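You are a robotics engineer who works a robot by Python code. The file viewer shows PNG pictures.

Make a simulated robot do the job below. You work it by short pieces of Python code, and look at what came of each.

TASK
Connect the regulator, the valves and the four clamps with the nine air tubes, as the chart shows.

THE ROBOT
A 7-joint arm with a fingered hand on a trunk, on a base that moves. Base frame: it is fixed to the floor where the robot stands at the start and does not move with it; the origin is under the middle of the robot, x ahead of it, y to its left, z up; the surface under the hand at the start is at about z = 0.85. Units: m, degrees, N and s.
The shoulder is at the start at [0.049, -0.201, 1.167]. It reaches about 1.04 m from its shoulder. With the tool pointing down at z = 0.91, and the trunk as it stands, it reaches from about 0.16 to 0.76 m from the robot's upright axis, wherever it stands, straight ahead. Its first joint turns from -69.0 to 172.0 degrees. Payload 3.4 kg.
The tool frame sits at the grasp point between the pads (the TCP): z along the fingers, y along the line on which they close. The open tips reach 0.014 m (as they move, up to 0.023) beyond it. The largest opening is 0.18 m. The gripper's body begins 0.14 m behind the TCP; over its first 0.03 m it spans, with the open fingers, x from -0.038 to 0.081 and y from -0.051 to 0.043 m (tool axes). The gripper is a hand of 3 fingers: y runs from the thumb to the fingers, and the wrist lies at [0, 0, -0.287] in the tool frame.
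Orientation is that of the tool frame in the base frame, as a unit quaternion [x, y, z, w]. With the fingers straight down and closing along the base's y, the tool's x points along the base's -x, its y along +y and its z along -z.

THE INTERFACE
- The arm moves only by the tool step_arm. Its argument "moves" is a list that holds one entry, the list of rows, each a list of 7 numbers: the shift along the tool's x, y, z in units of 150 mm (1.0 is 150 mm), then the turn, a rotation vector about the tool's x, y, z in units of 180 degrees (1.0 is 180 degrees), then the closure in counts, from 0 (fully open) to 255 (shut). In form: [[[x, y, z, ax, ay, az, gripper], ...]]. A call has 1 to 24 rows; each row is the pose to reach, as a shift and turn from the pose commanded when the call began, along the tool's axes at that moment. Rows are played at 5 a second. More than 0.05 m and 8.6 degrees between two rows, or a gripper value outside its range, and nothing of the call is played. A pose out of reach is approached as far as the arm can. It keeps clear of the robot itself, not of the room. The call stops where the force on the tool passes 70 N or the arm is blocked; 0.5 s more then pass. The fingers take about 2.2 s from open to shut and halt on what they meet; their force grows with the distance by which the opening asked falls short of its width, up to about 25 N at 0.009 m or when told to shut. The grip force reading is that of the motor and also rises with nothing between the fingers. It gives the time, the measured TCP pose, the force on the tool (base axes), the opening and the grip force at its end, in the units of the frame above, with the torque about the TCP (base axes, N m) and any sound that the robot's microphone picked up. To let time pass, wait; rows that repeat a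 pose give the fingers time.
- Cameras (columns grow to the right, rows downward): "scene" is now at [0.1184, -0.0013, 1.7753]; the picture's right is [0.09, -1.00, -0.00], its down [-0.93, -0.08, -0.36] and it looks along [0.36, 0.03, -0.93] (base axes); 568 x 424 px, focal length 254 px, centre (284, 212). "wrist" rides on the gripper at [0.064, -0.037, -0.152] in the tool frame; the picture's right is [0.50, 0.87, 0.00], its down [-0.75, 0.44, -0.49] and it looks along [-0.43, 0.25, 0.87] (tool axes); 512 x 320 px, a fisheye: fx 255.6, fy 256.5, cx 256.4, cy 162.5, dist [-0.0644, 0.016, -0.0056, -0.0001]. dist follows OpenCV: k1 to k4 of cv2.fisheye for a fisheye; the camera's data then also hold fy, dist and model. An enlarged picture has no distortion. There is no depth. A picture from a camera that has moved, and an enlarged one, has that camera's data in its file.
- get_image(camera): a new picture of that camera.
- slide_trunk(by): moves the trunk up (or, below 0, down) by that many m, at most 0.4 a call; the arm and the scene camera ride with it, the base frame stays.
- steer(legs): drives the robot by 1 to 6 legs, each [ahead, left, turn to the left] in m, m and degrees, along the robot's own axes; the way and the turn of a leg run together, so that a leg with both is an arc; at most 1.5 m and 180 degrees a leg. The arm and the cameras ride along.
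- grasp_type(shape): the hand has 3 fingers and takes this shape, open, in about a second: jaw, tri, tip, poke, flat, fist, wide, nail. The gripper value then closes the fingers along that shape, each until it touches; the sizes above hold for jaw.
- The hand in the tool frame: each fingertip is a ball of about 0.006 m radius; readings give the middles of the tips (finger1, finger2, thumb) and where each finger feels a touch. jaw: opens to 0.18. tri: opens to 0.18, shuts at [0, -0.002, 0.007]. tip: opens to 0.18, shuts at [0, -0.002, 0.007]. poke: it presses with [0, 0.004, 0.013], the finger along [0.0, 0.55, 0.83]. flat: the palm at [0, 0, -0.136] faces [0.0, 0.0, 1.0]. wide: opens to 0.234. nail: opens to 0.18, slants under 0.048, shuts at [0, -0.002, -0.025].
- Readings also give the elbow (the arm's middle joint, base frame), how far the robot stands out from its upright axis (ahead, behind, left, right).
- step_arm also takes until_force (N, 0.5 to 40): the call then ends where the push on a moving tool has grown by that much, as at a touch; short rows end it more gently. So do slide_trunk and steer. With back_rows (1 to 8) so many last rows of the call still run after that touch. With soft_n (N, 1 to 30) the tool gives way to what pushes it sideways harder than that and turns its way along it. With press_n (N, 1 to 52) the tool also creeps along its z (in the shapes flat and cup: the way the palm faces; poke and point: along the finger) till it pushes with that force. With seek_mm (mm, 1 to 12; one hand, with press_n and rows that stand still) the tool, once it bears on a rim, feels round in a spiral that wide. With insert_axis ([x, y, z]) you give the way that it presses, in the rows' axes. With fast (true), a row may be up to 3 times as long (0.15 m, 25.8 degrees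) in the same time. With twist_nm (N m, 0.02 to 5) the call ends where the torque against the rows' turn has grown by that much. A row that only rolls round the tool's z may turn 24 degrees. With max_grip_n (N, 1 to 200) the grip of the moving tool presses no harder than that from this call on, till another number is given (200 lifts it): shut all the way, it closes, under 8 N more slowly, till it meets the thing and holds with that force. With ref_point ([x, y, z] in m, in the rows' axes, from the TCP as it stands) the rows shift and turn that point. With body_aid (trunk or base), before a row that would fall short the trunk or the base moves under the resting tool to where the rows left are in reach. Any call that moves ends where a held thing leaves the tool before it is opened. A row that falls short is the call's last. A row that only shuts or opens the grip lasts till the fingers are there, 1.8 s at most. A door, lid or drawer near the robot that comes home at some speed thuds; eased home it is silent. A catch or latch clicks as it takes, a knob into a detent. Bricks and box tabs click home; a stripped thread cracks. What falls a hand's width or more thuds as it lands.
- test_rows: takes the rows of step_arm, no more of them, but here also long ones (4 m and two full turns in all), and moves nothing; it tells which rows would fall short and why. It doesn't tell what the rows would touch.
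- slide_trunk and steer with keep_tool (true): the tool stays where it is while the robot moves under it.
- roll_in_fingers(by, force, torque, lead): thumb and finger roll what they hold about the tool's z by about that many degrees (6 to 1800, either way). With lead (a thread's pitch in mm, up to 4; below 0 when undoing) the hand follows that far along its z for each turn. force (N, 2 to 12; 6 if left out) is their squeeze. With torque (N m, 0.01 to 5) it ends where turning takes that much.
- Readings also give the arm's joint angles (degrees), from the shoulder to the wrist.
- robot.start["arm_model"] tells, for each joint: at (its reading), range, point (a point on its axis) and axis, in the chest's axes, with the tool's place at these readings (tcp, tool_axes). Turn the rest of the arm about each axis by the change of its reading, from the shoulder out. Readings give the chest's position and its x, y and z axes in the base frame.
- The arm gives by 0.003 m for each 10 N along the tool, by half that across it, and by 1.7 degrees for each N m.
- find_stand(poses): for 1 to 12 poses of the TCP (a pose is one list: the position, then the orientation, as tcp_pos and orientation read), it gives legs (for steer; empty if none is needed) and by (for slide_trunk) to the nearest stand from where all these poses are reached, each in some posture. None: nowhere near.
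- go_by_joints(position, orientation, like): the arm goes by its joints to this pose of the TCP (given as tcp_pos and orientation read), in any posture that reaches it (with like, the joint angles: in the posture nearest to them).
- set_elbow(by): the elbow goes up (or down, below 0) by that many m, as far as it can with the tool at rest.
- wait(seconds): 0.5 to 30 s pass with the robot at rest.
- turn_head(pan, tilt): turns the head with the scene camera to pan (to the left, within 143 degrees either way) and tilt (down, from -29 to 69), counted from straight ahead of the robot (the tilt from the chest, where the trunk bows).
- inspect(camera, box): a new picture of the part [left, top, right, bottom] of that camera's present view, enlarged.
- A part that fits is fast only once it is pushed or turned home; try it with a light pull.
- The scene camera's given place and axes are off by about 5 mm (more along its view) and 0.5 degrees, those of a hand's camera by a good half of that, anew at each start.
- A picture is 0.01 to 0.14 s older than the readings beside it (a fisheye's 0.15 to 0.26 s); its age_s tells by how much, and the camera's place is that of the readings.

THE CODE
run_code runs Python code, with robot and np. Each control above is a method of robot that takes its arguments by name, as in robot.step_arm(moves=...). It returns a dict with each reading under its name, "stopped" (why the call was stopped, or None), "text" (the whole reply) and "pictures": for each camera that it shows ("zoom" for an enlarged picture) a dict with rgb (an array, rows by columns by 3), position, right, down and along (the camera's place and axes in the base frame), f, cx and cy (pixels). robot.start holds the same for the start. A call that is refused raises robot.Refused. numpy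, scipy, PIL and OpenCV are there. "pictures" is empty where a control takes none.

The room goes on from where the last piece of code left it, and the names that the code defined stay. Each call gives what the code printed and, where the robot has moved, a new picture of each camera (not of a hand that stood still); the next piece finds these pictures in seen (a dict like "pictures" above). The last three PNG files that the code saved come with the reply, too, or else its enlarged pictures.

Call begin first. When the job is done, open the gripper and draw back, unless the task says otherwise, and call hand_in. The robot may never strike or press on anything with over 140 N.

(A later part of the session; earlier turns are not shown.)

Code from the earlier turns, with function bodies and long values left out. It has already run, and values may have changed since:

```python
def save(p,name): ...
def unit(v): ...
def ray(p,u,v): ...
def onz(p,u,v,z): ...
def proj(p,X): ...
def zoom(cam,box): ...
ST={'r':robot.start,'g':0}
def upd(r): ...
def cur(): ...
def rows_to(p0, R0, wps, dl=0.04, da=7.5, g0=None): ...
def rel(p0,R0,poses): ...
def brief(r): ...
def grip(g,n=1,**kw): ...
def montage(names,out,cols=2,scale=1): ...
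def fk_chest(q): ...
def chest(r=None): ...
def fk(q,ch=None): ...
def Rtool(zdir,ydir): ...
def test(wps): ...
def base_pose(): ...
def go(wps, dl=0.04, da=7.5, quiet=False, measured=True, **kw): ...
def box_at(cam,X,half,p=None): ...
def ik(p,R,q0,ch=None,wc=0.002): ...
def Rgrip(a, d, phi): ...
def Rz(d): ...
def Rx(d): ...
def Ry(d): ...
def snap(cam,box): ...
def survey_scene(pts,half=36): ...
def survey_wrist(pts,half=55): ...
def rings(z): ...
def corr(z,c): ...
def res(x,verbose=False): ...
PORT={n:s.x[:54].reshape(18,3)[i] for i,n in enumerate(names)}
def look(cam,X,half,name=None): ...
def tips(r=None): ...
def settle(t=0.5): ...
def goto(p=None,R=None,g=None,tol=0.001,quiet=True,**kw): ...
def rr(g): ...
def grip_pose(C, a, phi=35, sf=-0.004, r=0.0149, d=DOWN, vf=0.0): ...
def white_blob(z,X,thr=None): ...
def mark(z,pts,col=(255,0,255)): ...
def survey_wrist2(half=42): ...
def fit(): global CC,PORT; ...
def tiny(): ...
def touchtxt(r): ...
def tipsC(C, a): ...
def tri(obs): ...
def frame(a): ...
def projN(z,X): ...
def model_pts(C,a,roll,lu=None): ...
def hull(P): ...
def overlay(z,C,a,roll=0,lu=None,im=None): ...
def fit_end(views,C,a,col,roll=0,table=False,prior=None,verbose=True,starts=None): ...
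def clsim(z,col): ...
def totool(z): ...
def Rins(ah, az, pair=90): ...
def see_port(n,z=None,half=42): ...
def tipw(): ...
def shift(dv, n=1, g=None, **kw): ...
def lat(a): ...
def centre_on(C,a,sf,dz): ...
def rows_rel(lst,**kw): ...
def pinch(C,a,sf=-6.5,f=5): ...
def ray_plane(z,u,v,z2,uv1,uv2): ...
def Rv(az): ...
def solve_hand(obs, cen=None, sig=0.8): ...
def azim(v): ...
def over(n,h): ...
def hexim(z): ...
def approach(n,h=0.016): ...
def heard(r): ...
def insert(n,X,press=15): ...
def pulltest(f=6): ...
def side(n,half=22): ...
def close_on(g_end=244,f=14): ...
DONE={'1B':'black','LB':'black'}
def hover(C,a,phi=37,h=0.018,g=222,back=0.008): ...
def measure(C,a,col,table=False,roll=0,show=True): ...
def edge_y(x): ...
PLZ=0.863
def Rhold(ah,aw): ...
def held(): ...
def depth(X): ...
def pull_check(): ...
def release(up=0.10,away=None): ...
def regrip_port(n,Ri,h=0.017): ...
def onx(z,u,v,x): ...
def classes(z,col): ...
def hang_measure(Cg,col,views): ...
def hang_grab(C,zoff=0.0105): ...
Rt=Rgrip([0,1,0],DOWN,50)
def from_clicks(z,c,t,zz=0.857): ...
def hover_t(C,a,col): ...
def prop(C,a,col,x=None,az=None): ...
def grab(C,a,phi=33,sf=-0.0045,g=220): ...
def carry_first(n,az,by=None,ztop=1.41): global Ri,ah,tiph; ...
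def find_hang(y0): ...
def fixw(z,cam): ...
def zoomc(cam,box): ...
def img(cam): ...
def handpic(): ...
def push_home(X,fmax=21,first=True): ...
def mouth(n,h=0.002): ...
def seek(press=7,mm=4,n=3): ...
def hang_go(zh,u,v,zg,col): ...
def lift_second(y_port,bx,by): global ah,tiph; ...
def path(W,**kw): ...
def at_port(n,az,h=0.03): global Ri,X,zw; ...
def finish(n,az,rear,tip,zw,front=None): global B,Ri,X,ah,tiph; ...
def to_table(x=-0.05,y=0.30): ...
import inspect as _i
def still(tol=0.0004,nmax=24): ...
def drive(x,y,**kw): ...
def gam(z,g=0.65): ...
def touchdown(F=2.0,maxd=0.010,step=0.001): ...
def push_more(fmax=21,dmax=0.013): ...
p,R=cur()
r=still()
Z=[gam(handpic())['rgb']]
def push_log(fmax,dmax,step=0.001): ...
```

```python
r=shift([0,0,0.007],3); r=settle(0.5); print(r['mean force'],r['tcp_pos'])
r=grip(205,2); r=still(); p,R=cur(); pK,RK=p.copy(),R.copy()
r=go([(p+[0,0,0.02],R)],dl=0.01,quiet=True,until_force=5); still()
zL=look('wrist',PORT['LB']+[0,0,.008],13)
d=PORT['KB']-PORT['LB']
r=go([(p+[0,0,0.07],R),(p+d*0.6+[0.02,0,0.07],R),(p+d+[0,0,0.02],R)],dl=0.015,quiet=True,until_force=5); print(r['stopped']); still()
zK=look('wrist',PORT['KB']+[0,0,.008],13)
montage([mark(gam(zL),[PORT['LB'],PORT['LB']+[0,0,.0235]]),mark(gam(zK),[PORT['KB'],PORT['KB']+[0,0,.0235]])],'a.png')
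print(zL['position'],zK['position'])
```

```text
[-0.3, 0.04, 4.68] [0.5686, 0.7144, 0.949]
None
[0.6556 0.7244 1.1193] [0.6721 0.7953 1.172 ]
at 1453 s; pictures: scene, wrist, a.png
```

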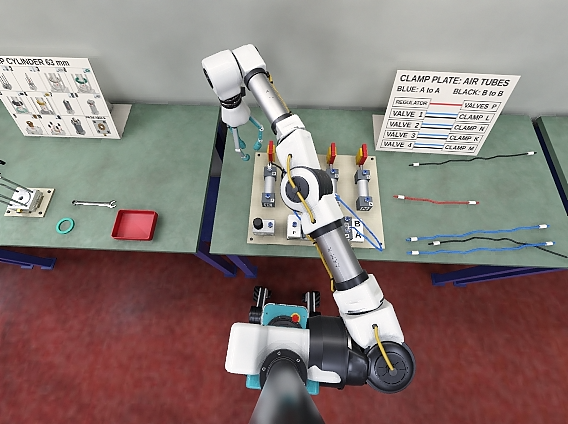

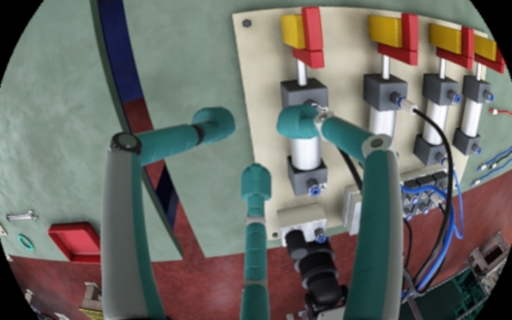

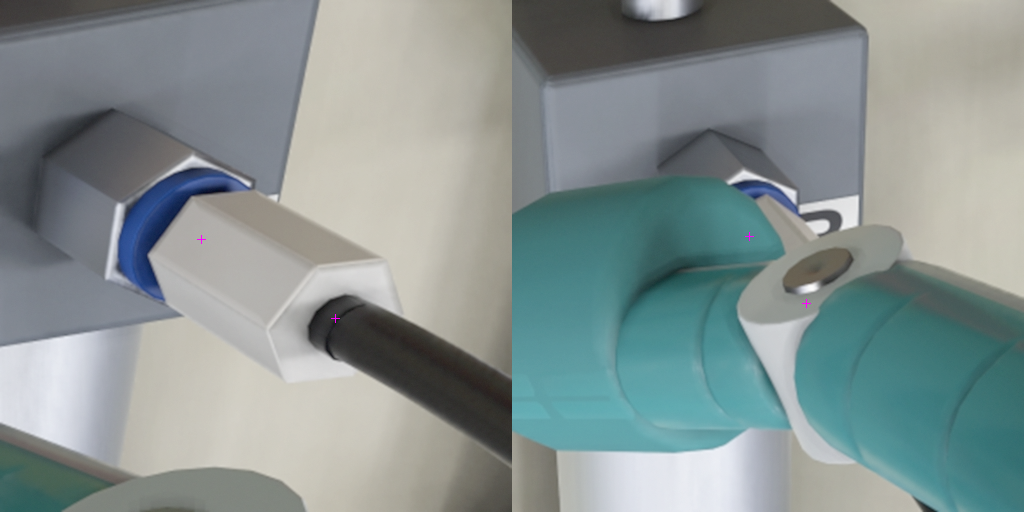

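```python
print(cur()[0],brief(ST['r']))
W=[(np.array([0.568,0.81,0.99]),RK),(pK+d+[0,0,0.02],RK)]
print(test([(a_,b_,205) for a_,b_ in W])[:300])
r=go(W,dl=0.015,until_force=5); still()
zK=look('wrist',PORT['KB']+[0,0,.008],13)
montage([mark(gam(zL),[PORT['LB'],PORT['LB']+[0,0,.0235]]),mark(gam(zK),[PORT['KB'],PORT['KB']+[0,0,.0235]])],'a.png')
print(zL['position']-PORT['LB'],zK['position']-PORT['KB'])
```

```text
[0.585  0.786  1.0191] t=1453.0 p=[0.585, 0.786, 1.0191] F=[1.0, 0.2, -0.2] T=[0.0, -0.04, 0.0] w=0.0334 ff=0.2 q=[112.7, -23.6, -120.7, 11.9, -53.8, 104.3, -21.5] stop=None
would fall short: row 2 (row 2: joint 2 at its end (1 is at the shoulder); short by 0.022 m and 0.0 degrees; another posture of the arm reaches the last pose; with body_aid the robot looks for a place from which the rows are in reach)
fingertips at the last pose, as now bent (base frame): [[0.572, 0
STOP/short: None err [ 0.0014 -0.0198  0.0131] 
t=1456.7 p=[0.5642, 0.8145, 0.9824] F=[-0.6, 0.1, -0.4] T=[-0.03, -0.01, 0.01] w=0.0334 ff=0.0 q=[107.6, -22.1, -97.0, 19.7, -77.9, 102.8, -13.4] stop=None
[0.0814 0.1299 0.1906] [0.0821 0.1097 0.2068]
at 1458 s; pictures: scene, wrist, a.png
```

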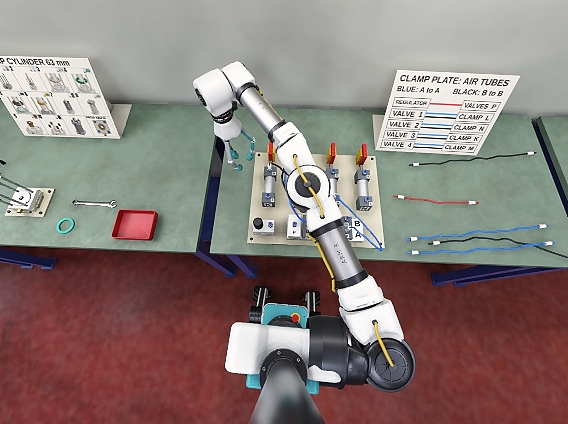

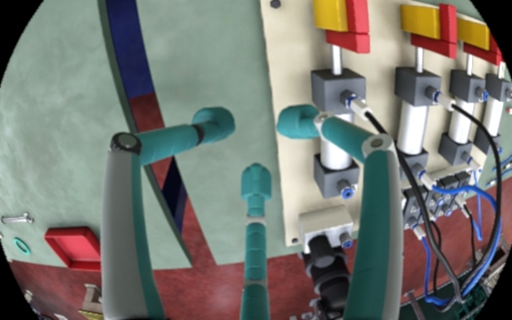

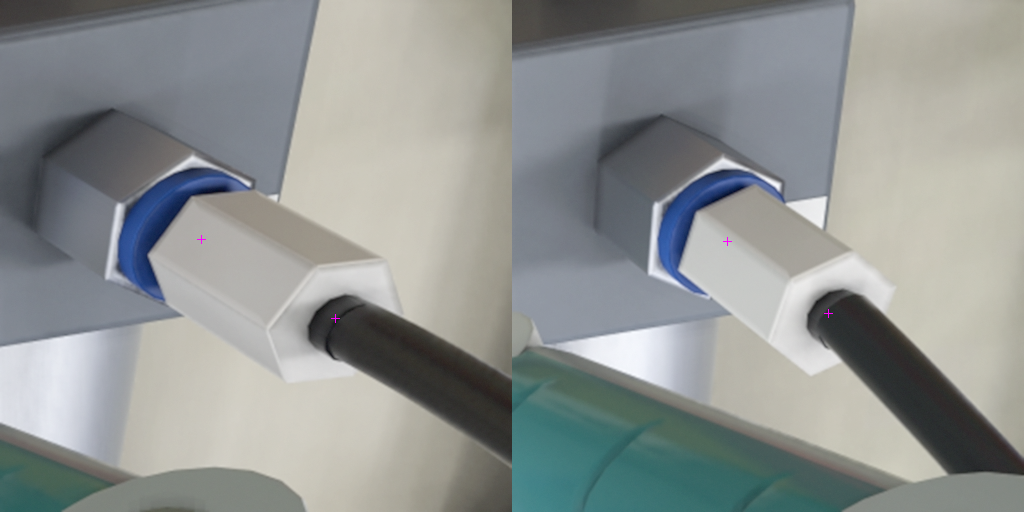

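```python
pg=np.array([0.5688,0.7148,0.9545])
r=go([(np.array([0.575,0.785,1.01]),RK),(pg+[0.012,0.02,0.06],RK),(pg+[0,0,0.03],RK)],dl=0.012,until_force=5); still()
r=go([(pg+[0,0,0.01],RK,215),(pg,RK,215)],dl=0.005,until_force=4); still()
Z=[gam(handpic())['rgb']]
r=close_on(246,15); print(r['tcp_pos'])
Z.append(gam(handpic())['rgb'])
ok=pull_check()
Z.append(gam(handpic())['rgb'])
montage(Z,'a.png',cols=3,scale=0.7)
```

```text
t=1464.7 p=[0.5701, 0.7162, 0.9853] F=[-0.2, 0.0, -0.3] T=[0.02, -0.01, 0.0] w=0.0334 ff=0.1 q=[108.4, -2.9, -95.4, 45.4, -78.0, 101.4, -6.9] stop=None
t=1468.0 p=[0.5673, 0.7148, 0.9547] F=[0.7, -0.4, -0.1] T=[0.04, -0.02, 0.06] w=0.0283 ff=0.1 q=[106.2, -2.3, -96.4, 47.2, -79.2, 99.4, -5.9] stop=None
grip 0.0129 14.8 [[0.0071, 0.0046, 0.0063], [-0.009, 0.0041, 0.0065], [0.0002, -0.0089, 0.0055]] [-0.43, 0.18, 0.01]
[0.5682, 0.7149, 0.9527]
pull 0:-0.1 0.5:-2.8 1.2:-5.8 5.2:-7.8 HOLDS
at 1478 s; pictures: scene, wrist, a.png
```

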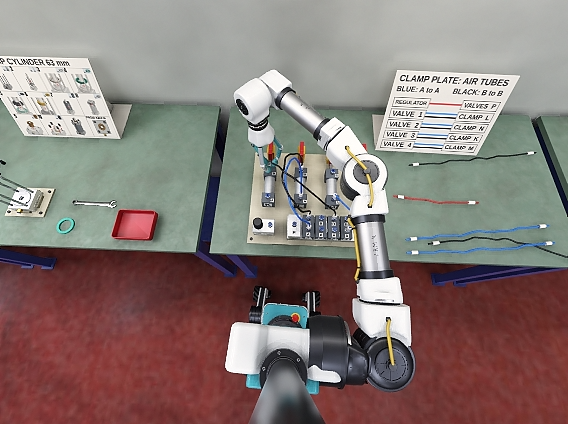

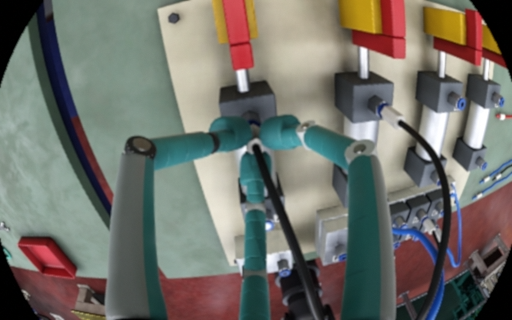

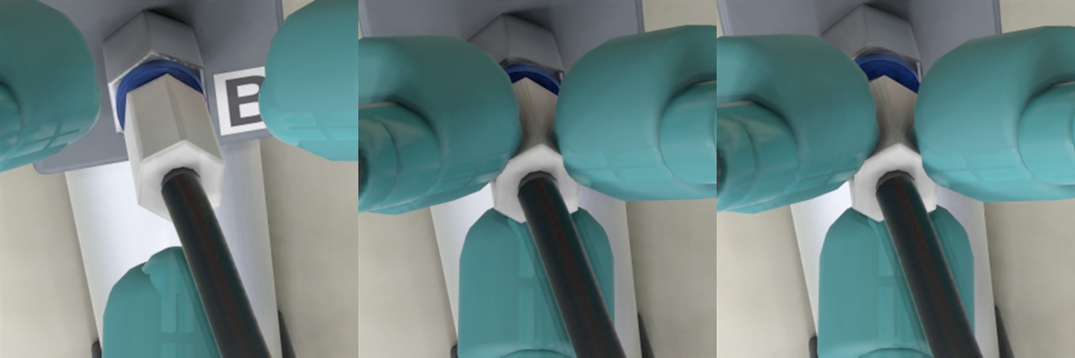

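```python
r=still(); print(r['tcp_pos'],r['mean force'])
z0=cur()[0][2]
for i in range(14):
    r=shift([0,0,0.001],1); h=heard(r); f1=r['force'][2]; r=settle(0.5); h+=heard(r); d=cur()[0][2]-z0
    print(f"{d*1e3:.1f}",f1,r['mean force'],h)
    if r['mean force'][2]<-11 or d>0.005: break
save(gam(handpic()),'a.png')
```

```text
[0.5683, 0.7126, 0.9555] [0.08, 1.12, 2.75]
0.0 2.5 [0.43, 0.29, 2.29] []
0.1 1.6 [-0.55, 0.45, 1.3] []
1.0 -4.8 [-0.54, -0.16, -4.61] []
1.1 -6.1 [0.36, -0.6, -5.35] []
0.9 -5.8 [0.49, -0.25, -7.51] []
3.2 -8.7 [-0.31, 0.23, -7.99] []
3.2 -8.1 [0.28, 0.16, -7.91] []
7.2 -3.2 [0.07, 0.01, -2.07] []
at 1487 s; pictures: scene, wrist, a.png
```

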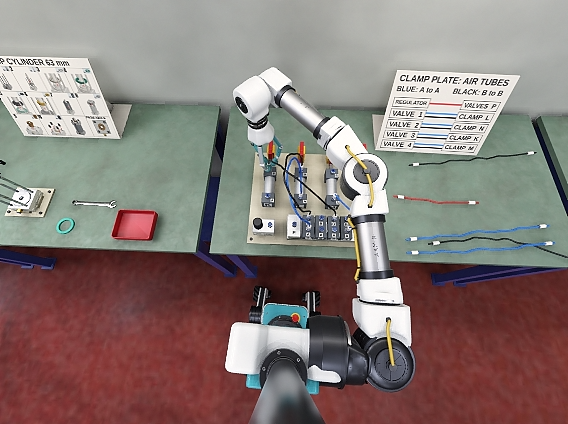

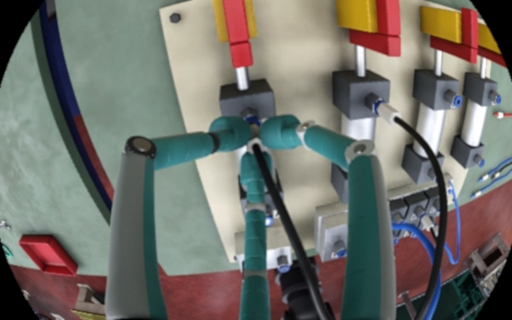

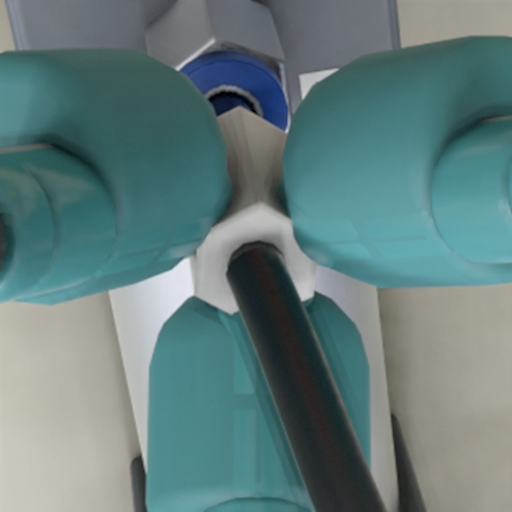

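```python
z0=cur()[0][2]
for i in range(12):
    r=shift([0,0,0.0015],1); h=heard(r); r=settle(0.5); h+=heard(r); d=cur()[0][2]-z0
    print(f"{d*1e3:.1f}",r['mean force'],h)
    if d>0.008: break
r=still(); print(r['tcp_pos'])
save(gam(handpic()),'a.png')
```

```text
2.0 [-0.14, -0.49, -0.54] ['heard: pop']
4.0 [-0.25, -0.49, 0.03] []
5.7 [-0.06, -0.21, -0.13] []
5.1 [0.04, -0.22, 0.13] []
7.3 [-0.56, 0.11, -0.03] []
8.9 [-0.04, -0.2, -0.1] []
[0.5666, 0.7143, 0.9716]
at 1496 s; pictures: scene, wrist, a.png
```

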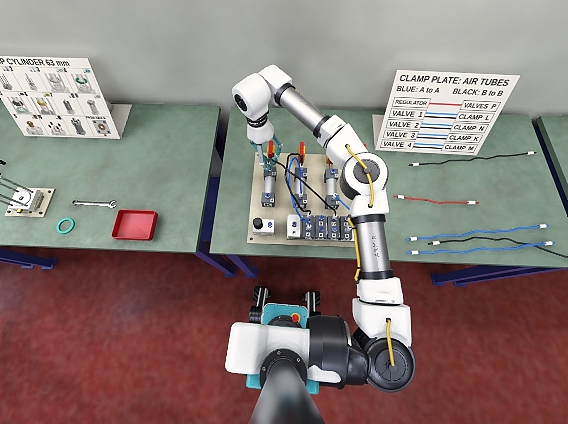

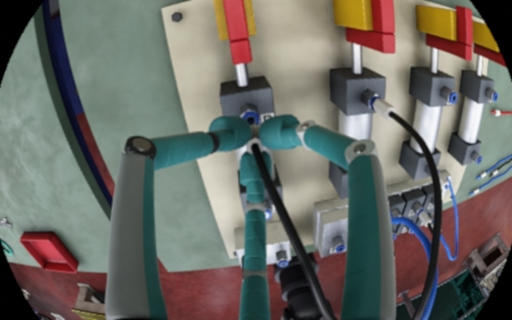

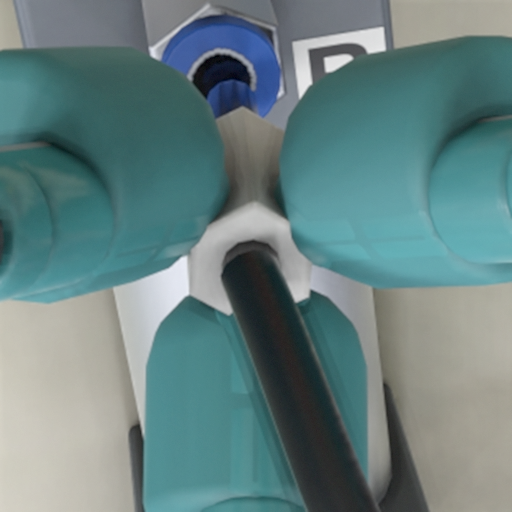

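```python
r=shift([0.0008,0,-0.002],2); r=settle(0.5); print(r['tcp_pos'])
def push_log(fmax,dmax,step=0.0012,jam=None):
    z0=cur()[0][2];L=[];snap=False
    for i in range(45):
        r=shift([0,0,-step],1); h=heard(r); r=settle(0.5); h+=heard(r); d=z0-cur()[0][2]; F=r['mean force']
        L.append(f"{d*1e3:.1f}:{F[2]:.1f}"+(str(h) if h else '')); snap|=any('snap' in s for s in h)
        if jam and F[2]>jam[0] and d<jam[1]: L.append('JAM'); break
        if F[2]>fmax or d>dmax or r['gripper_width']<0.007: break
    print(' '.join(L),F,r['tcp_pos'],r['fingertips']); return snap
push_log(14,0.022,jam=(4.5,0.006))
save(gam(handpic()),'a.png')
```

```text
[0.5683, 0.7142, 0.9696]
1.2:-0.1 2.8:-0.3 4.5:0.6 4.5:2.1 6.5:3.1 6.7:4.2 7.4:2.4 9.1:3.5 9.6:5.4 10.0:5.9 10.1:6.2 10.9:7.5 12.7:8.5 12.8:9.3 14.5:9.9 15.4:8.4['heard: snap'] 17.6:8.6 18.7:10.1 18.8:11.2 19.1:12.5 19.8:14.6 [-0.13, -1.29, 14.56] [0.569, 0.7145, 0.9498] [[0.0076, 0.0048, 0.0053], [-0.0084, 0.0043, 0.006], [0.0006, -0.0098, 0.0046]]
at 1517 s; pictures: scene, wrist, a.png
```

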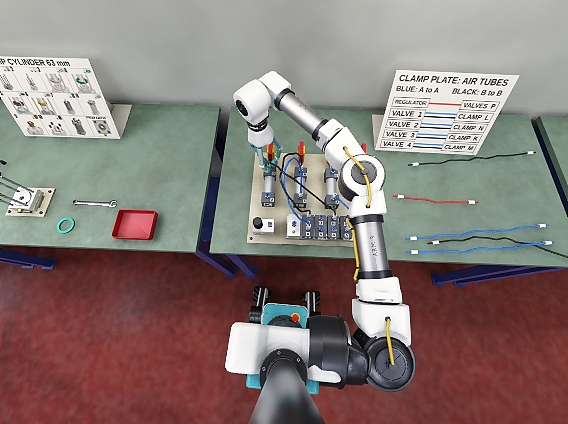

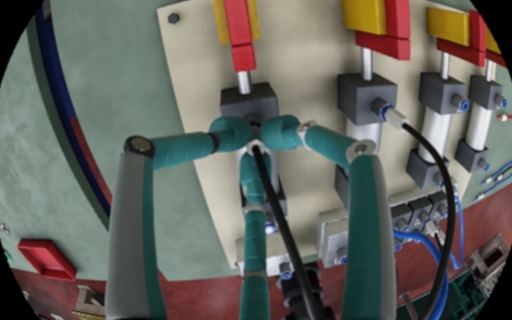

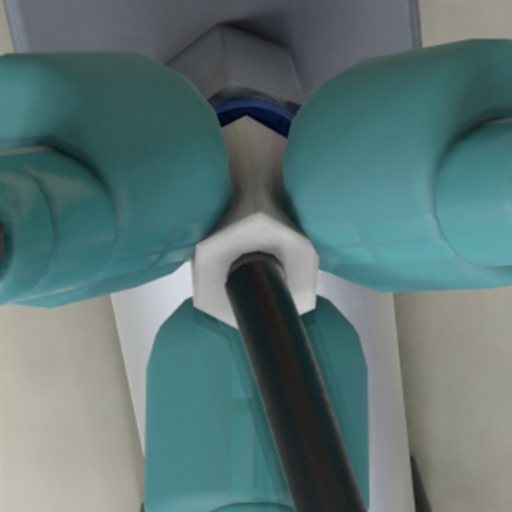

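```python
def pull_log(fmin,dmax,step=0.0012):
    z0=cur()[0][2];L=[]
    for i in range(40):
        r=shift([0,0,step],1); h=heard(r); r=settle(0.5); h+=heard(r); d=cur()[0][2]-z0; F=r['mean force']
        L.append(f"{d*1e3:.1f}:{F[2]:.1f}"+(str(h) if h else ''))
        if F[2]<fmin or d>dmax: break
    print(' '.join(L),F,r['tcp_pos'],r['fingertips']); return F[2]<fmin
z1=gam(handpic())['rgb']
print(pull_log(-11,0.007))
montage([z1,gam(handpic())['rgb']],'a.png',scale=0.9)
```

```text
0.0:14.9 0.4:11.8 0.5:10.0 0.2:7.5 0.4:5.5 0.7:3.8 3.2:1.3 4.2:-2.0 4.6:-4.1 4.8:-5.8 3.6:-7.7 6.5:-9.0 6.6:-9.0 8.6:-7.8 [-0.64, -0.99, -7.8] [0.5691, 0.7136, 0.9584] [[0.0066, 0.0039, 0.0059], [-0.0091, 0.0038, 0.0049], [0.0002, -0.0113, 0.0065]]
False
at 1530 s; pictures: scene, wrist, a.png
```

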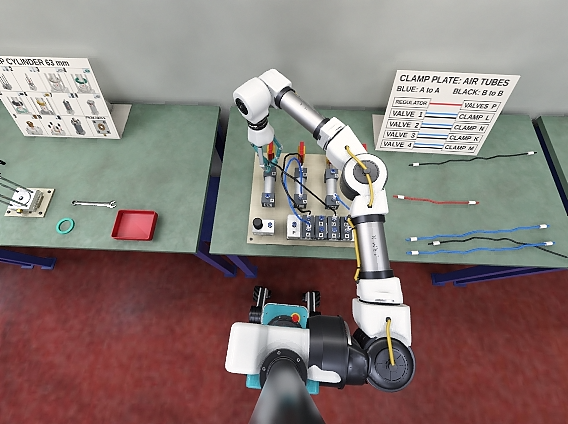

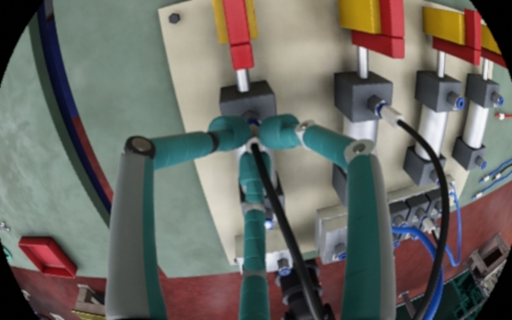

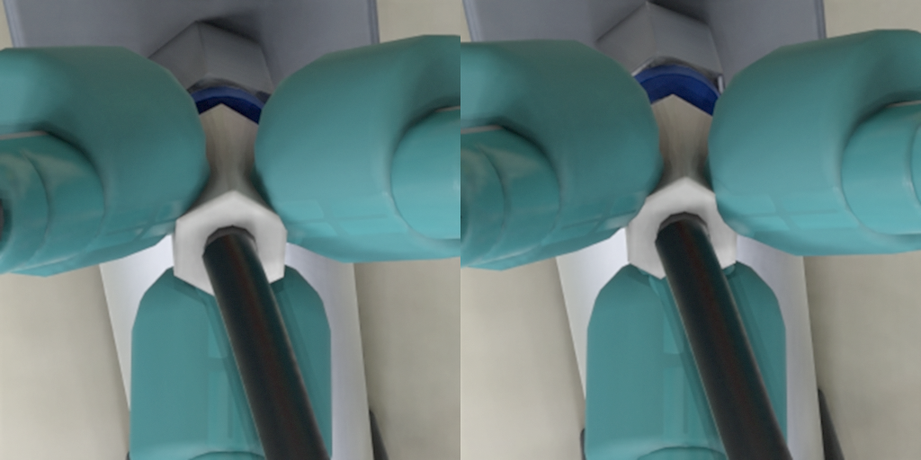

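```python
push_log(16,0.014,step=0.0018)
def unload():
    for i in range(12):
        f=ST['r']['force'][2]
        if f<5: break
        shift([0,0,min(0.003,max(0.001,(f-3)*0.0004))],2); settle(0.5)
    print('unloaded',ST['r']['force'])
unload()
r=grip(215,2); r=settle(0.6)
zw=handpic(); zs=look('scene',PORT['KB']+[0,0,.015],12)
montage([mark(gam(zw),[PORT['KB'],PORT['KB']+[0,0,.0235]]),mark(zs,[PORT['KB'],PORT['KB']+[0,0,.0235]])],'a.png')
```

```text
0.3:-4.2 0.5:-1.1 1.2:3.6 1.1:5.7 1.3:8.1 4.7:8.0 4.9:8.7 6.2:10.4 6.5:13.4 6.8:15.8 8.8:19.2 [-0.2, -0.01, 19.17] [0.5686, 0.7154, 0.9496] [[0.007, 0.0058, 0.006], [-0.0086, 0.0066, 0.0061], [-0.0003, -0.0087, 0.0048]]
unloaded [-1.9, -0.1, 2.5]
at 1547 s; pictures: scene, wrist, a.png
```

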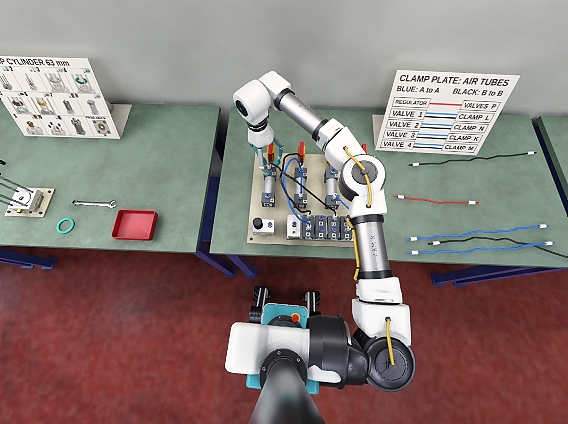

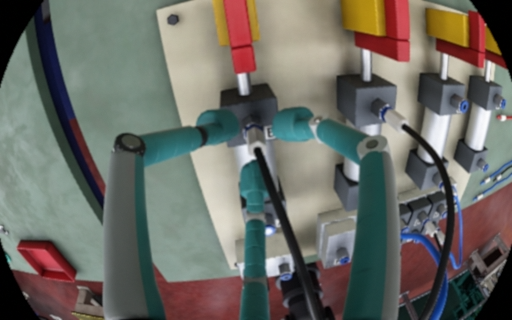

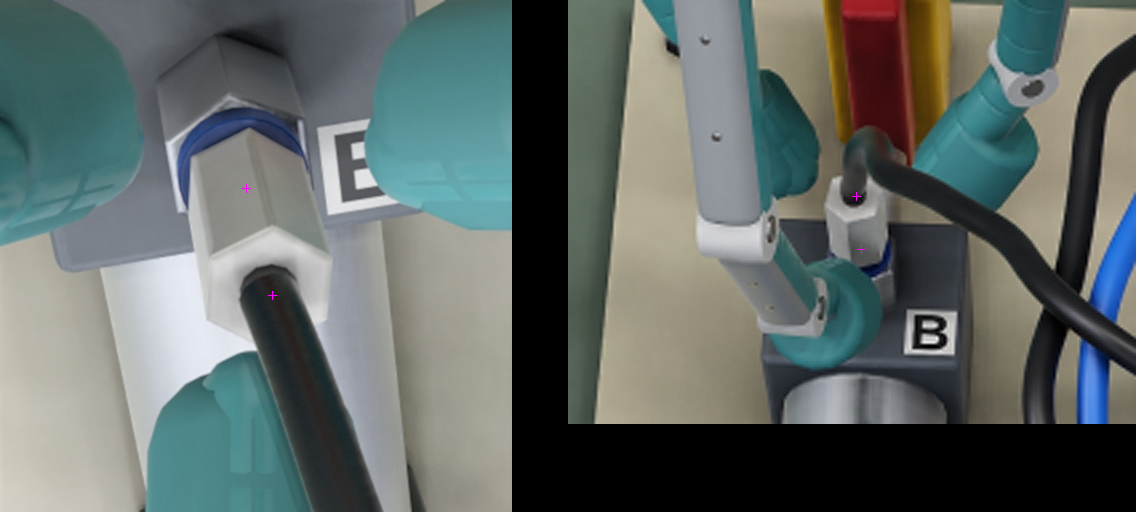

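```python
DONE['KB']='black'
p,R=cur()
r=go([(p+[0,0,0.03],R,205),(p+[0.01,0.02,0.07],R),(p+[-0.02,0.05,0.15],R)],dl=0.012,until_force=6)
W=[(np.array([.47,.76,1.22]),Rt,222),(np.array([.42,.72,1.32]),Rt,222)]
print(test(W)[:200])
r=go(W,dl=0.025,until_force=8)
save(look('scene',[.45,.58,1.0],70),'b.png')
```

```text
t=1554.5 p=[0.5482, 0.7649, 1.0998] F=[-1.1, -1.2, -0.1] T=[-0.01, 0.0, -0.03] w=0.0347 ff=0.1 q=[117.3, -14.5, -92.5, 27.5, -75.5, 111.8, -11.8] stop=None
every row is in reach
fingertips at the last pose, as now bent (base frame): [[0.441, 0.715, 1.307], [0.399, 0.716, 1.306], [0.42, 0.743, 1.33]]
t=1565.5 p=[0.4195, 0.7178, 1.3176] F=[0.5, 0.8, -0.4] T=[-0.03, 0.01, 0.0] w=0.0226 ff=0.1 q=[117.5, 23.3, -62.5, 78.8, -59.2, 90.4, -18.7] stop=None
at 1566 s; pictures: scene, wrist, b.png
```

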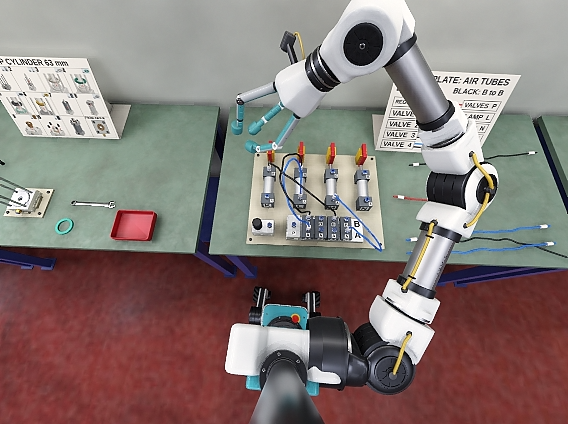

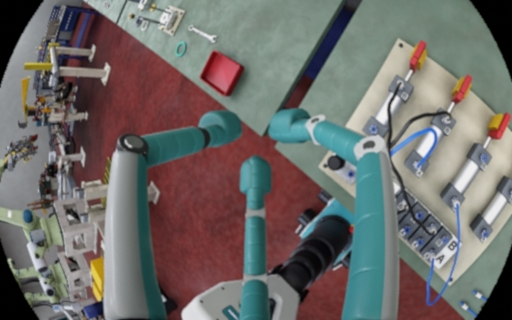

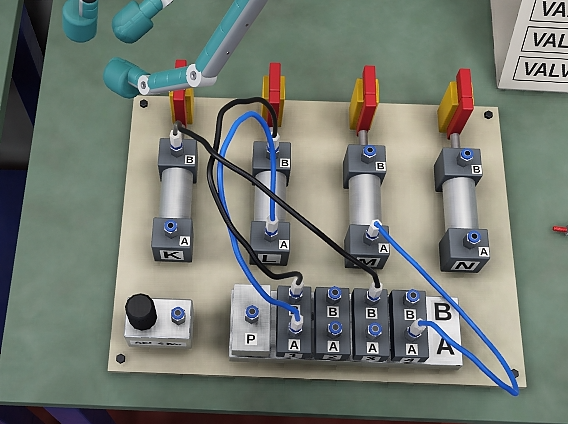

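```python
zt_=to_table(-0.02,0.26); 
zt_=look('scene',[.55,.10,.86],60); save(zt_,'b.png')
```

```text
base [-0.0214, 0.2595, -0.2] [0.4505, 0.3673, 1.3013] None
at 1578 s; pictures: scene, wrist, b.png
```

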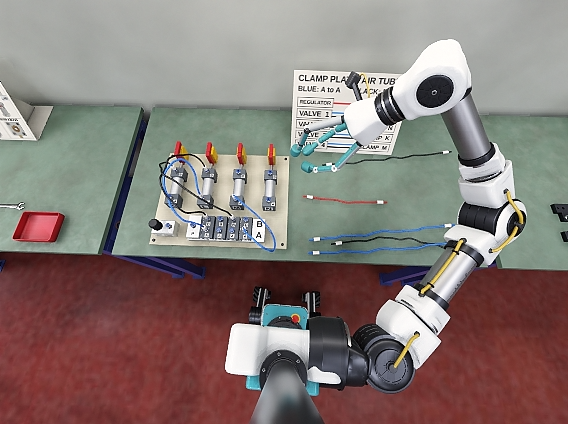

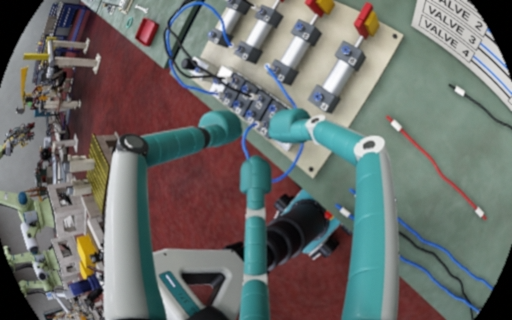

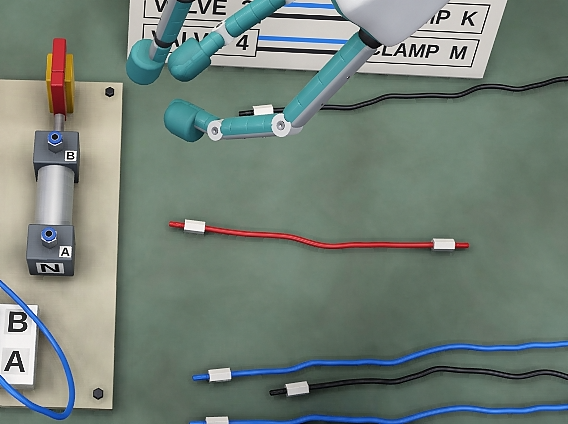

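```python
sc=seen['scene']
def ray0(pic,u,v):
    d=np.array(pic['along'])+np.array(pic['right'])*(u-pic['cx'])/pic['f']+np.array(pic['down'])*(v-pic['cy'])/pic['f']; return d/np.linalg.norm(d)
def tri2(o1,d1,o2,d2):
    A=np.array([d1,-d2]).T; t=np.linalg.lstsq(A,o2-o1,rcond=None)[0]; return (o1+d1*t[0]+o2+d2*t[1])/2,np.linalg.norm(o1+d1*t[0]-o2-d2*t[1])
o1=np.array(sc['position']); o2=o1+np.array([-0.2896+0.0214,0.3919-0.2595,0])
for (a1,a2) in [((294,71),(333,24)),((292,152),(325,102))]:
    print(tri2(o1,ray0(sc,*a1),o2,ray0(sc,*a2)))
print(onz(zt_,127,62,0.852),onz(zt_,483,78,0.852))
C,a=from_clicks(zt_,(263,111),(240,113)); print(C,a)
for az_ in (azim(a),azim(a)-20):
    an=np.array([np.cos(np.radians(az_)),np.sin(np.radians(az_)),0])
    p,R=grip_pose(C,an,phi=38,sf=-0.012,r=0.014,vf=0)
    print(az_,'cam',p+R@np.array([0.064,-0.037,-0.152]),'body corner',p+R@np.array([0.081,0.043,-0.15]),'wrist',p+R@np.array([0,0,-0.287]))
```

```text
(array([0.905 , 0.2885, 1.0954]), np.float64(0.004190911569588062))
(array([0.7096, 0.2805, 0.887 ]), np.float64(0.006469501241784314))
[0.7387 0.2873 0.852 ] [ 0.75   -0.1374  0.852 ]
[0.6804 0.1241 0.857 ] [-0.1783  0.984   0.    ]
100.26813185676421 cam [0.763  0.0271 0.9896] body corner [ 0.7882 -0.0168  0.9253] wrist [ 0.723  -0.1114  1.0435]
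80.26813185676421 cam [0.7248 0.0047 0.9896] body corner [ 0.7335 -0.0452  0.9253] wrist [ 0.6399 -0.1118  1.0435]
at 1578 s; pictures: none, as the robot has not moved
```

```python
print(ST['r']['shape'])
Rq=Rv(azim(a)-90)
W=[(np.array([.55,.16,1.12]),Rq,215),(np.array([.64,.13,0.98]),Rq,215),(C+[0,0,0.04],Rq,215)]
t=test(W); print(t[:200])
if 'every row' in t:
    r=go(W,dl=0.02,until_force=6); still()
    C,a=measure(C,a,'black',table=True)
```

```text
jaw
every row is in reach
fingertips at the last pose, as now bent (base frame): [[0.685, 0.141, 0.889], [0.69, 0.111, 0.888], [0.661, 0.121, 0.889]]
t=1597.5 p=[0.6789, 0.1233, 0.8972] F=[-1.2, -0.4, 0.6] T=[0.01, 0.02, 0.01] w=0.0281 ff=0.1 q=[103.9, 26.3, -99.1, 58.6, -81.8, 88.7, -159.1] stop=None
fit [0.6787 0.1239 0.857 ] [-0.2039  0.979   0.    ] roll 0 score 282.3
tips [[19.3, -10.2, 33.3], [-18.0, -9.5, 32.4], [1.9, 21.1, 34.1]]
at 1599 s; pictures: scene, wrist, a.png
```

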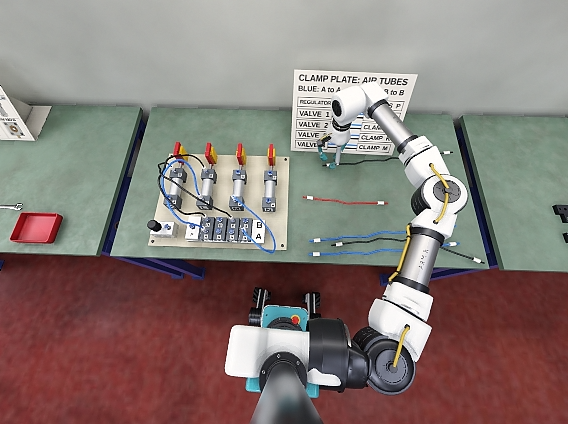

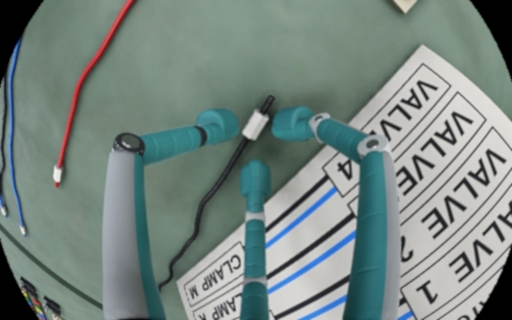

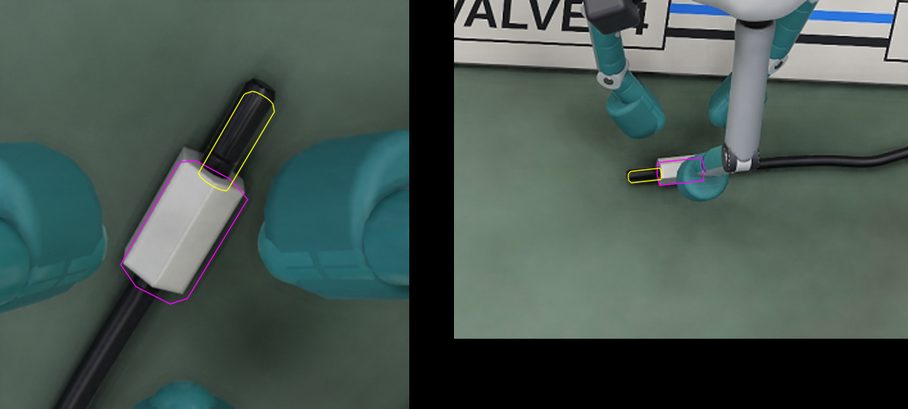

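```python
p,R=cur(); tgt=C+R[:,1]*0.003+[-0.001,0.001,0]
r=go([(np.array([tgt[0],tgt[1],0.874]),R,218)],dl=0.008,until_force=3,quiet=True); r=settle(0.5); print(tipsC(C,a),r['mean force'])
r=shift([0,0,-0.012],10,until_force=2.5); print(tipsC(C,a),r['force'],r['stopped'])
r=shift([0,0,0.001],1)
r=grip(232,2,max_grip_n=4); r=grip(242,2,max_grip_n=5); r=settle(0.5); print(r['gripper_width'],r['finger_force'],r['fingertips'],r['mean force'],touchtxt(r))
z1=look('wrist',cur()[0],40)
r=shift([-0.004,0,0.012],3); r=settle(0.5); print(r['gripper_width'],r['finger_force'],r['fingertips'])
z2=look('wrist',cur()[0],40); montage([z1['rgb'],z2['rgb']],'a.png',scale=0.7)
```

```text
[[15.0, -13.1, 9.5], [-18.7, -12.8, 7.4], [-1.2, 17.2, 8.9]] [0.16, -0.4, -0.22]
[[17.1, -12.9, 1.1], [-16.6, -13.2, 1.2], [0.9, 17.4, 0.5]] [0.4, -0.5, 1.3] stopped in row 10: the force on the tool changed by as much as was asked; the commanded pose now lies on the row's line, as far along as the tool got
0.0144 4.6 [[0.007, 0.0061, 0.0056], [-0.0089, 0.0067, 0.0067], [-0.0003, -0.0132, 0.0071]] [0.42, -0.47, 2.04] ['touch: [[0.0061, 0.0023, 0.0077], [-0.0061, 0.0044, 0.0081], [0.0012, -0.0102, 0.0087]]']
0.0138 4.8 [[0.007, 0.0061, 0.0056], [-0.0078, 0.0058, 0.0067], [-0.0003, -0.0132, 0.0071]]
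at 1608 s; pictures: scene, wrist, a.png
```

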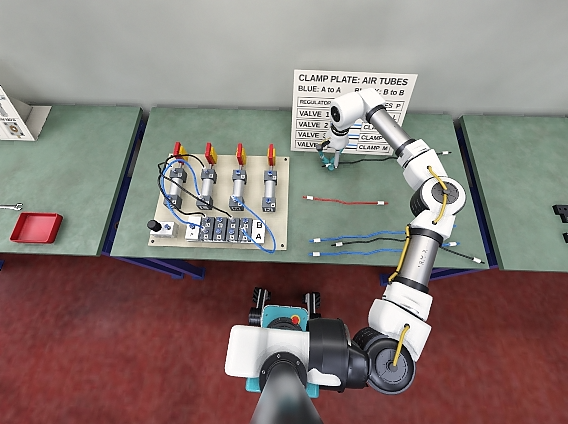

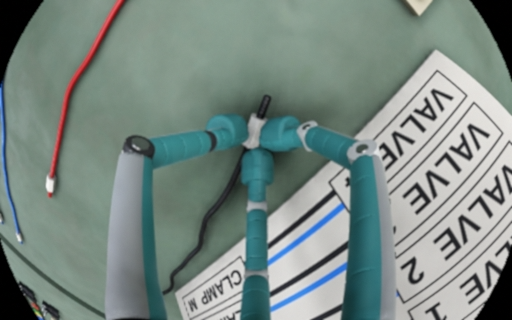

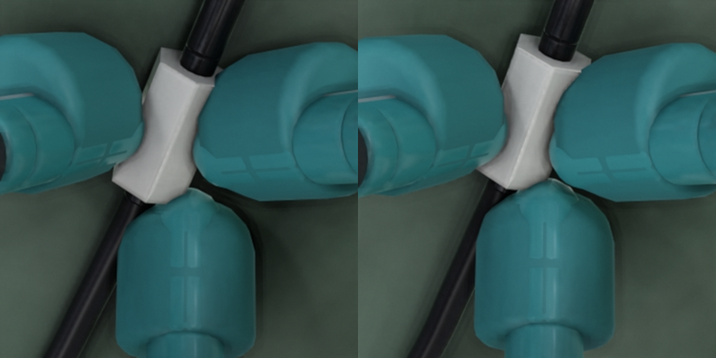

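```python
p,R=cur(); zc=p[2]-0.0075
pw=seen['wrist']; z2=look('wrist',p,55)
Cn,an,ro,lu=fit_end([z2,look('scene',p,22)],np.array([p[0]-0.002,p[1]+0.001,zc]),np.array([np.cos(np.radians(112)),np.sin(np.radians(112)),0]),'black')
save(overlay(z2,Cn,an,ro,lu),'a.png'); print(p,azim(an))
```

```text
fit [0.6719 0.1298 0.8737] [-0.3815  0.9111 -0.1561] roll 4.5 score 280.8
Traceback (most recent call last):
  File "code160", line 4, in <module>
    save(overlay(z2,Cn,an,ro,lu),'a.png'); print(p,azim(an))
    ~~~~^^^^^^^^^^^^^^^^^^^^^^^^^^^^^^^^^
  File "code1", line 7, in save
    Image.fromarray(p['rgb']).save(name)
                    ~^^^^^^^
IndexError: only integers, slices (`:`), ellipsis (`...`), numpy.newaxis (`None`) and integer or boolean arrays are valid indices
at 1608 s; pictures: 2349_zoom.png, 2351_zoom.png
```

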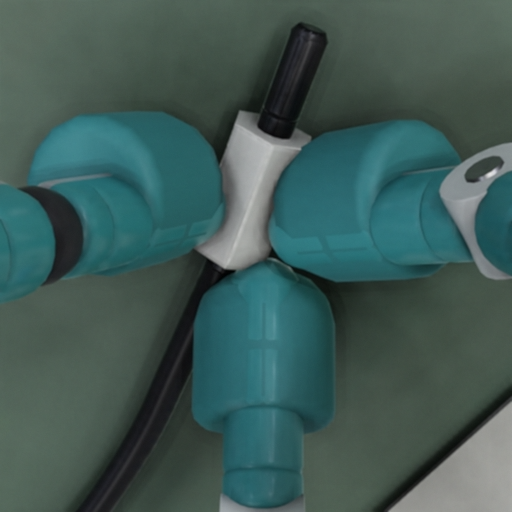

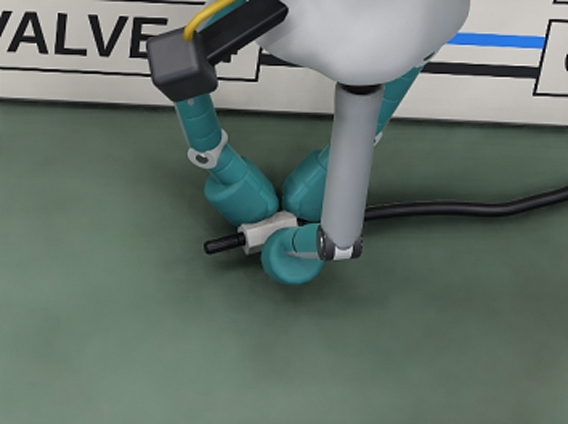

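```python
p,R=cur(); print(p)
T=Cn+unit([an[0],an[1],0])*0.0277; th=R.T@(T-p)
Rn=Rz(90-azim(an))@R; x=0.605
Tt=np.array([x,edge_y(x)+0.008,T[2]]); pp=Tt-Rn@th; pp[2]=0.879
r=go([(p+[-0.02,0.01,0.008],R),(pp+[0,-0.02,0.010],Rn),(pp+[0,0,0.010],Rn)],dl=0.02,until_force=5); r=go([(pp,Rn)],dl=0.004,until_force=2.5); print(r['gripper_width'],r['fingertips'])
z1=look('wrist',cur()[0],55)
r=grip(218,2); r=shift([0,-0.002,0.03],3); still()
aw=unit([0,1,0.1]); Tt[2]=PLZ+0.003
C,a=measure(Tt-aw*0.0277,aw,'black')
```

```text
[0.6773 0.1245 0.8772]
STOP/short: stopped in row 8: the held thing left the tool; the commanded pose is now the measured one err [ 0.0043 -0.0327 -0.0012] 
t=1614.2 p=[0.6123, 0.2261, 0.8878] F=[0.2, 0.0, -0.2] T=[0.0, 0.01, 0.0] w=0.0089 ff=0.1 q=[103.5, 21.8, -98.1, 70.9, -82.1, 87.3, -122.1] stop=stopped in row 8: the held thing left the tool; the commanded pose is now the measured one
t=1616.5 p=[0.6088, 0.2596, 0.878] F=[-0.9, -0.4, -0.1] T=[-0.01, -0.02, 0.01] w=0.0089 ff=0.1 q=[102.8, 18.0, -98.1, 69.5, -82.5, 86.7, -117.3] stop=None
0.0089 [[0.0097, 0.0057, 0.0073], [-0.009, 0.005, 0.0068], [-0.0001, -0.0113, 0.0067]]
fit [0.611  0.2342 0.8611] [-0.252   0.9609 -0.1147] roll 90.3 score 300.5
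tips [[29.7, -19.9, 44.3], [-0.7, -4.8, 40.6], [28.1, 14.6, 44.2]]
at 1620 s; pictures: scene, wrist, a.png
```

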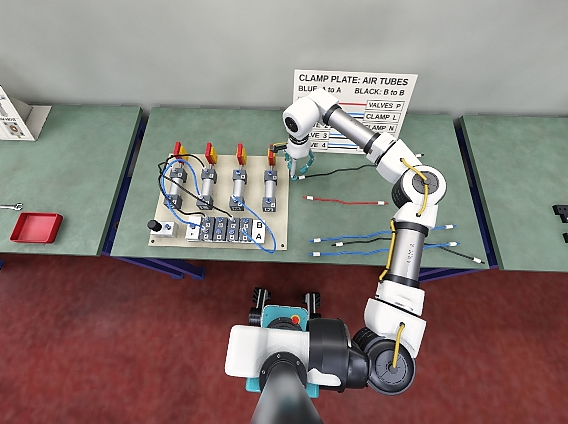

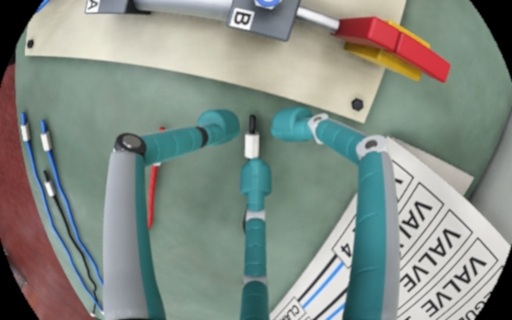

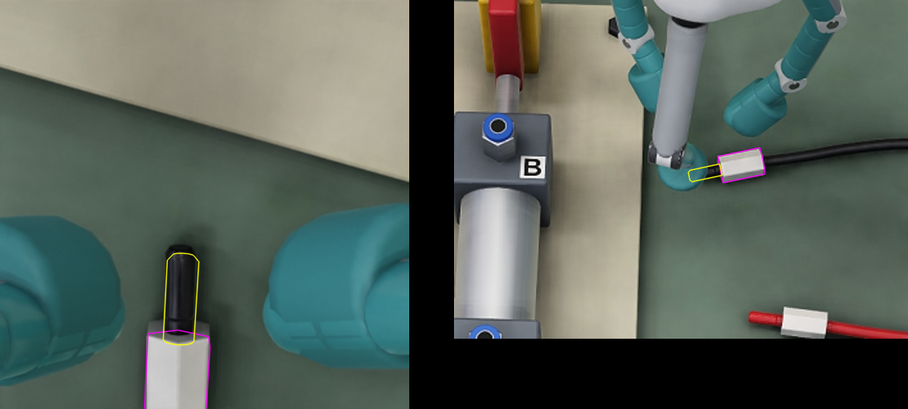

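```python
p,R=cur()
r=go([(p+[0,-0.02,0.04],R),(np.array([.56,.20,1.02]),R),(np.array([.54,.20,1.03]),Rv(-60)),(np.array([.56,.20,1.0]),Rt,222)],dl=0.025,until_force=8)
C=np.array([C[0],C[1],0.857]); a=unit([a[0],a[1],0])
C,a=hover_t(C,a,'black')
```

```text
t=1629.2 p=[0.5607, 0.1997, 1.0004] F=[-0.1, -0.2, 0.1] T=[0.02, 0.03, 0.0] w=0.0227 ff=0.0 q=[98.4, 51.1, -86.7, 90.7, -57.6, 69.5, -55.0] stop=None
fit [0.6134 0.2339 0.857 ] [-0.3105  0.9506  0.    ] roll 0 score 276.0
tips [[-14.6, -13.4, 15.2], [-12.5, 17.1, 14.9], [3.1, 1.6, 36.7]]
at 1635 s; pictures: scene, wrist, a.png
```

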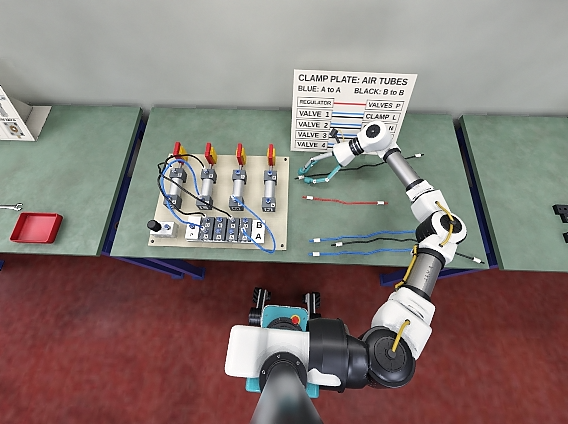

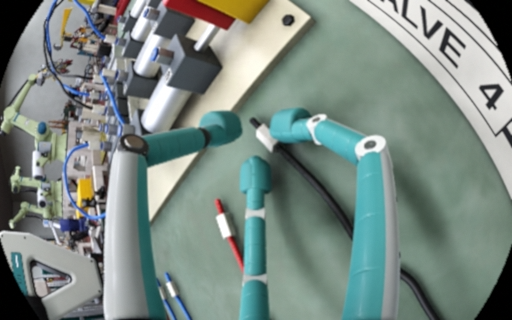

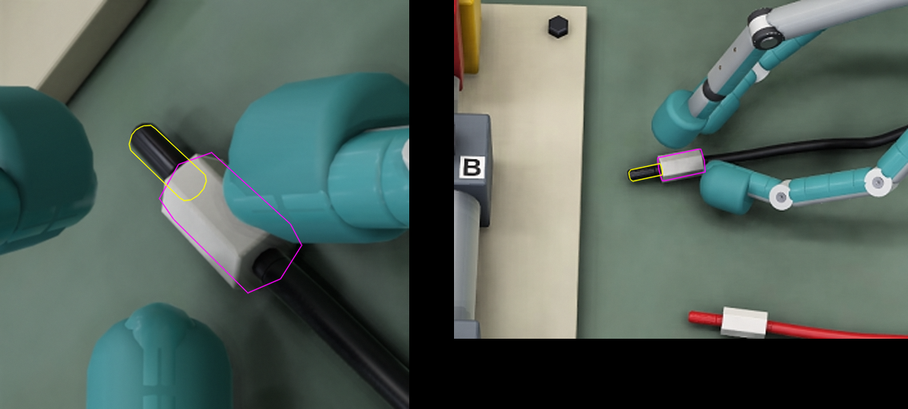

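```python
C=np.array([0.6122,0.2339,0.857]); a=np.array([np.cos(np.radians(104.5)),np.sin(np.radians(104.5)),0])
C,a=prop(C,a,'black',x=0.60,az=95); print(C,a)
```

```text
above [[-6.4, -12.3, 6.6], [-6.2, 18.2, 6.3], [10.3, 3.7, 28.1]]
down [[-3.8, -14.3, 0.1], [-5.3, 15.9, -0.2], [11.1, 1.5, 21.8]] [-0.4, 1.2, 3.5] True
shut [[-2.3, -11.9, 0.6], [-1.6, 10.6, -0.5], [4.1, 0.4, 9.6]] 0.0102 [0.9, -1.0, 5.1] ['touch: [[0.0079, 0.005, 0.0064], [-0.006, 0.0044, 0.0079], [0.0002, -0.0046, 0.0091]]']
carried 0.0087 None [-0.4, -0.7, 0.1]
fit [0.6014 0.2661 0.8636] [-0.1695  0.9854  0.0155] roll 48.5 score 326.4
tips [[-12.9, -15.2, 8.7], [-9.3, 16.9, 9.9], [6.8, 0.6, 30.9]]
[0.6014 0.2661 0.8636] [-0.1695  0.9854  0.0155]
at 1645 s; pictures: scene, wrist, a.png
```

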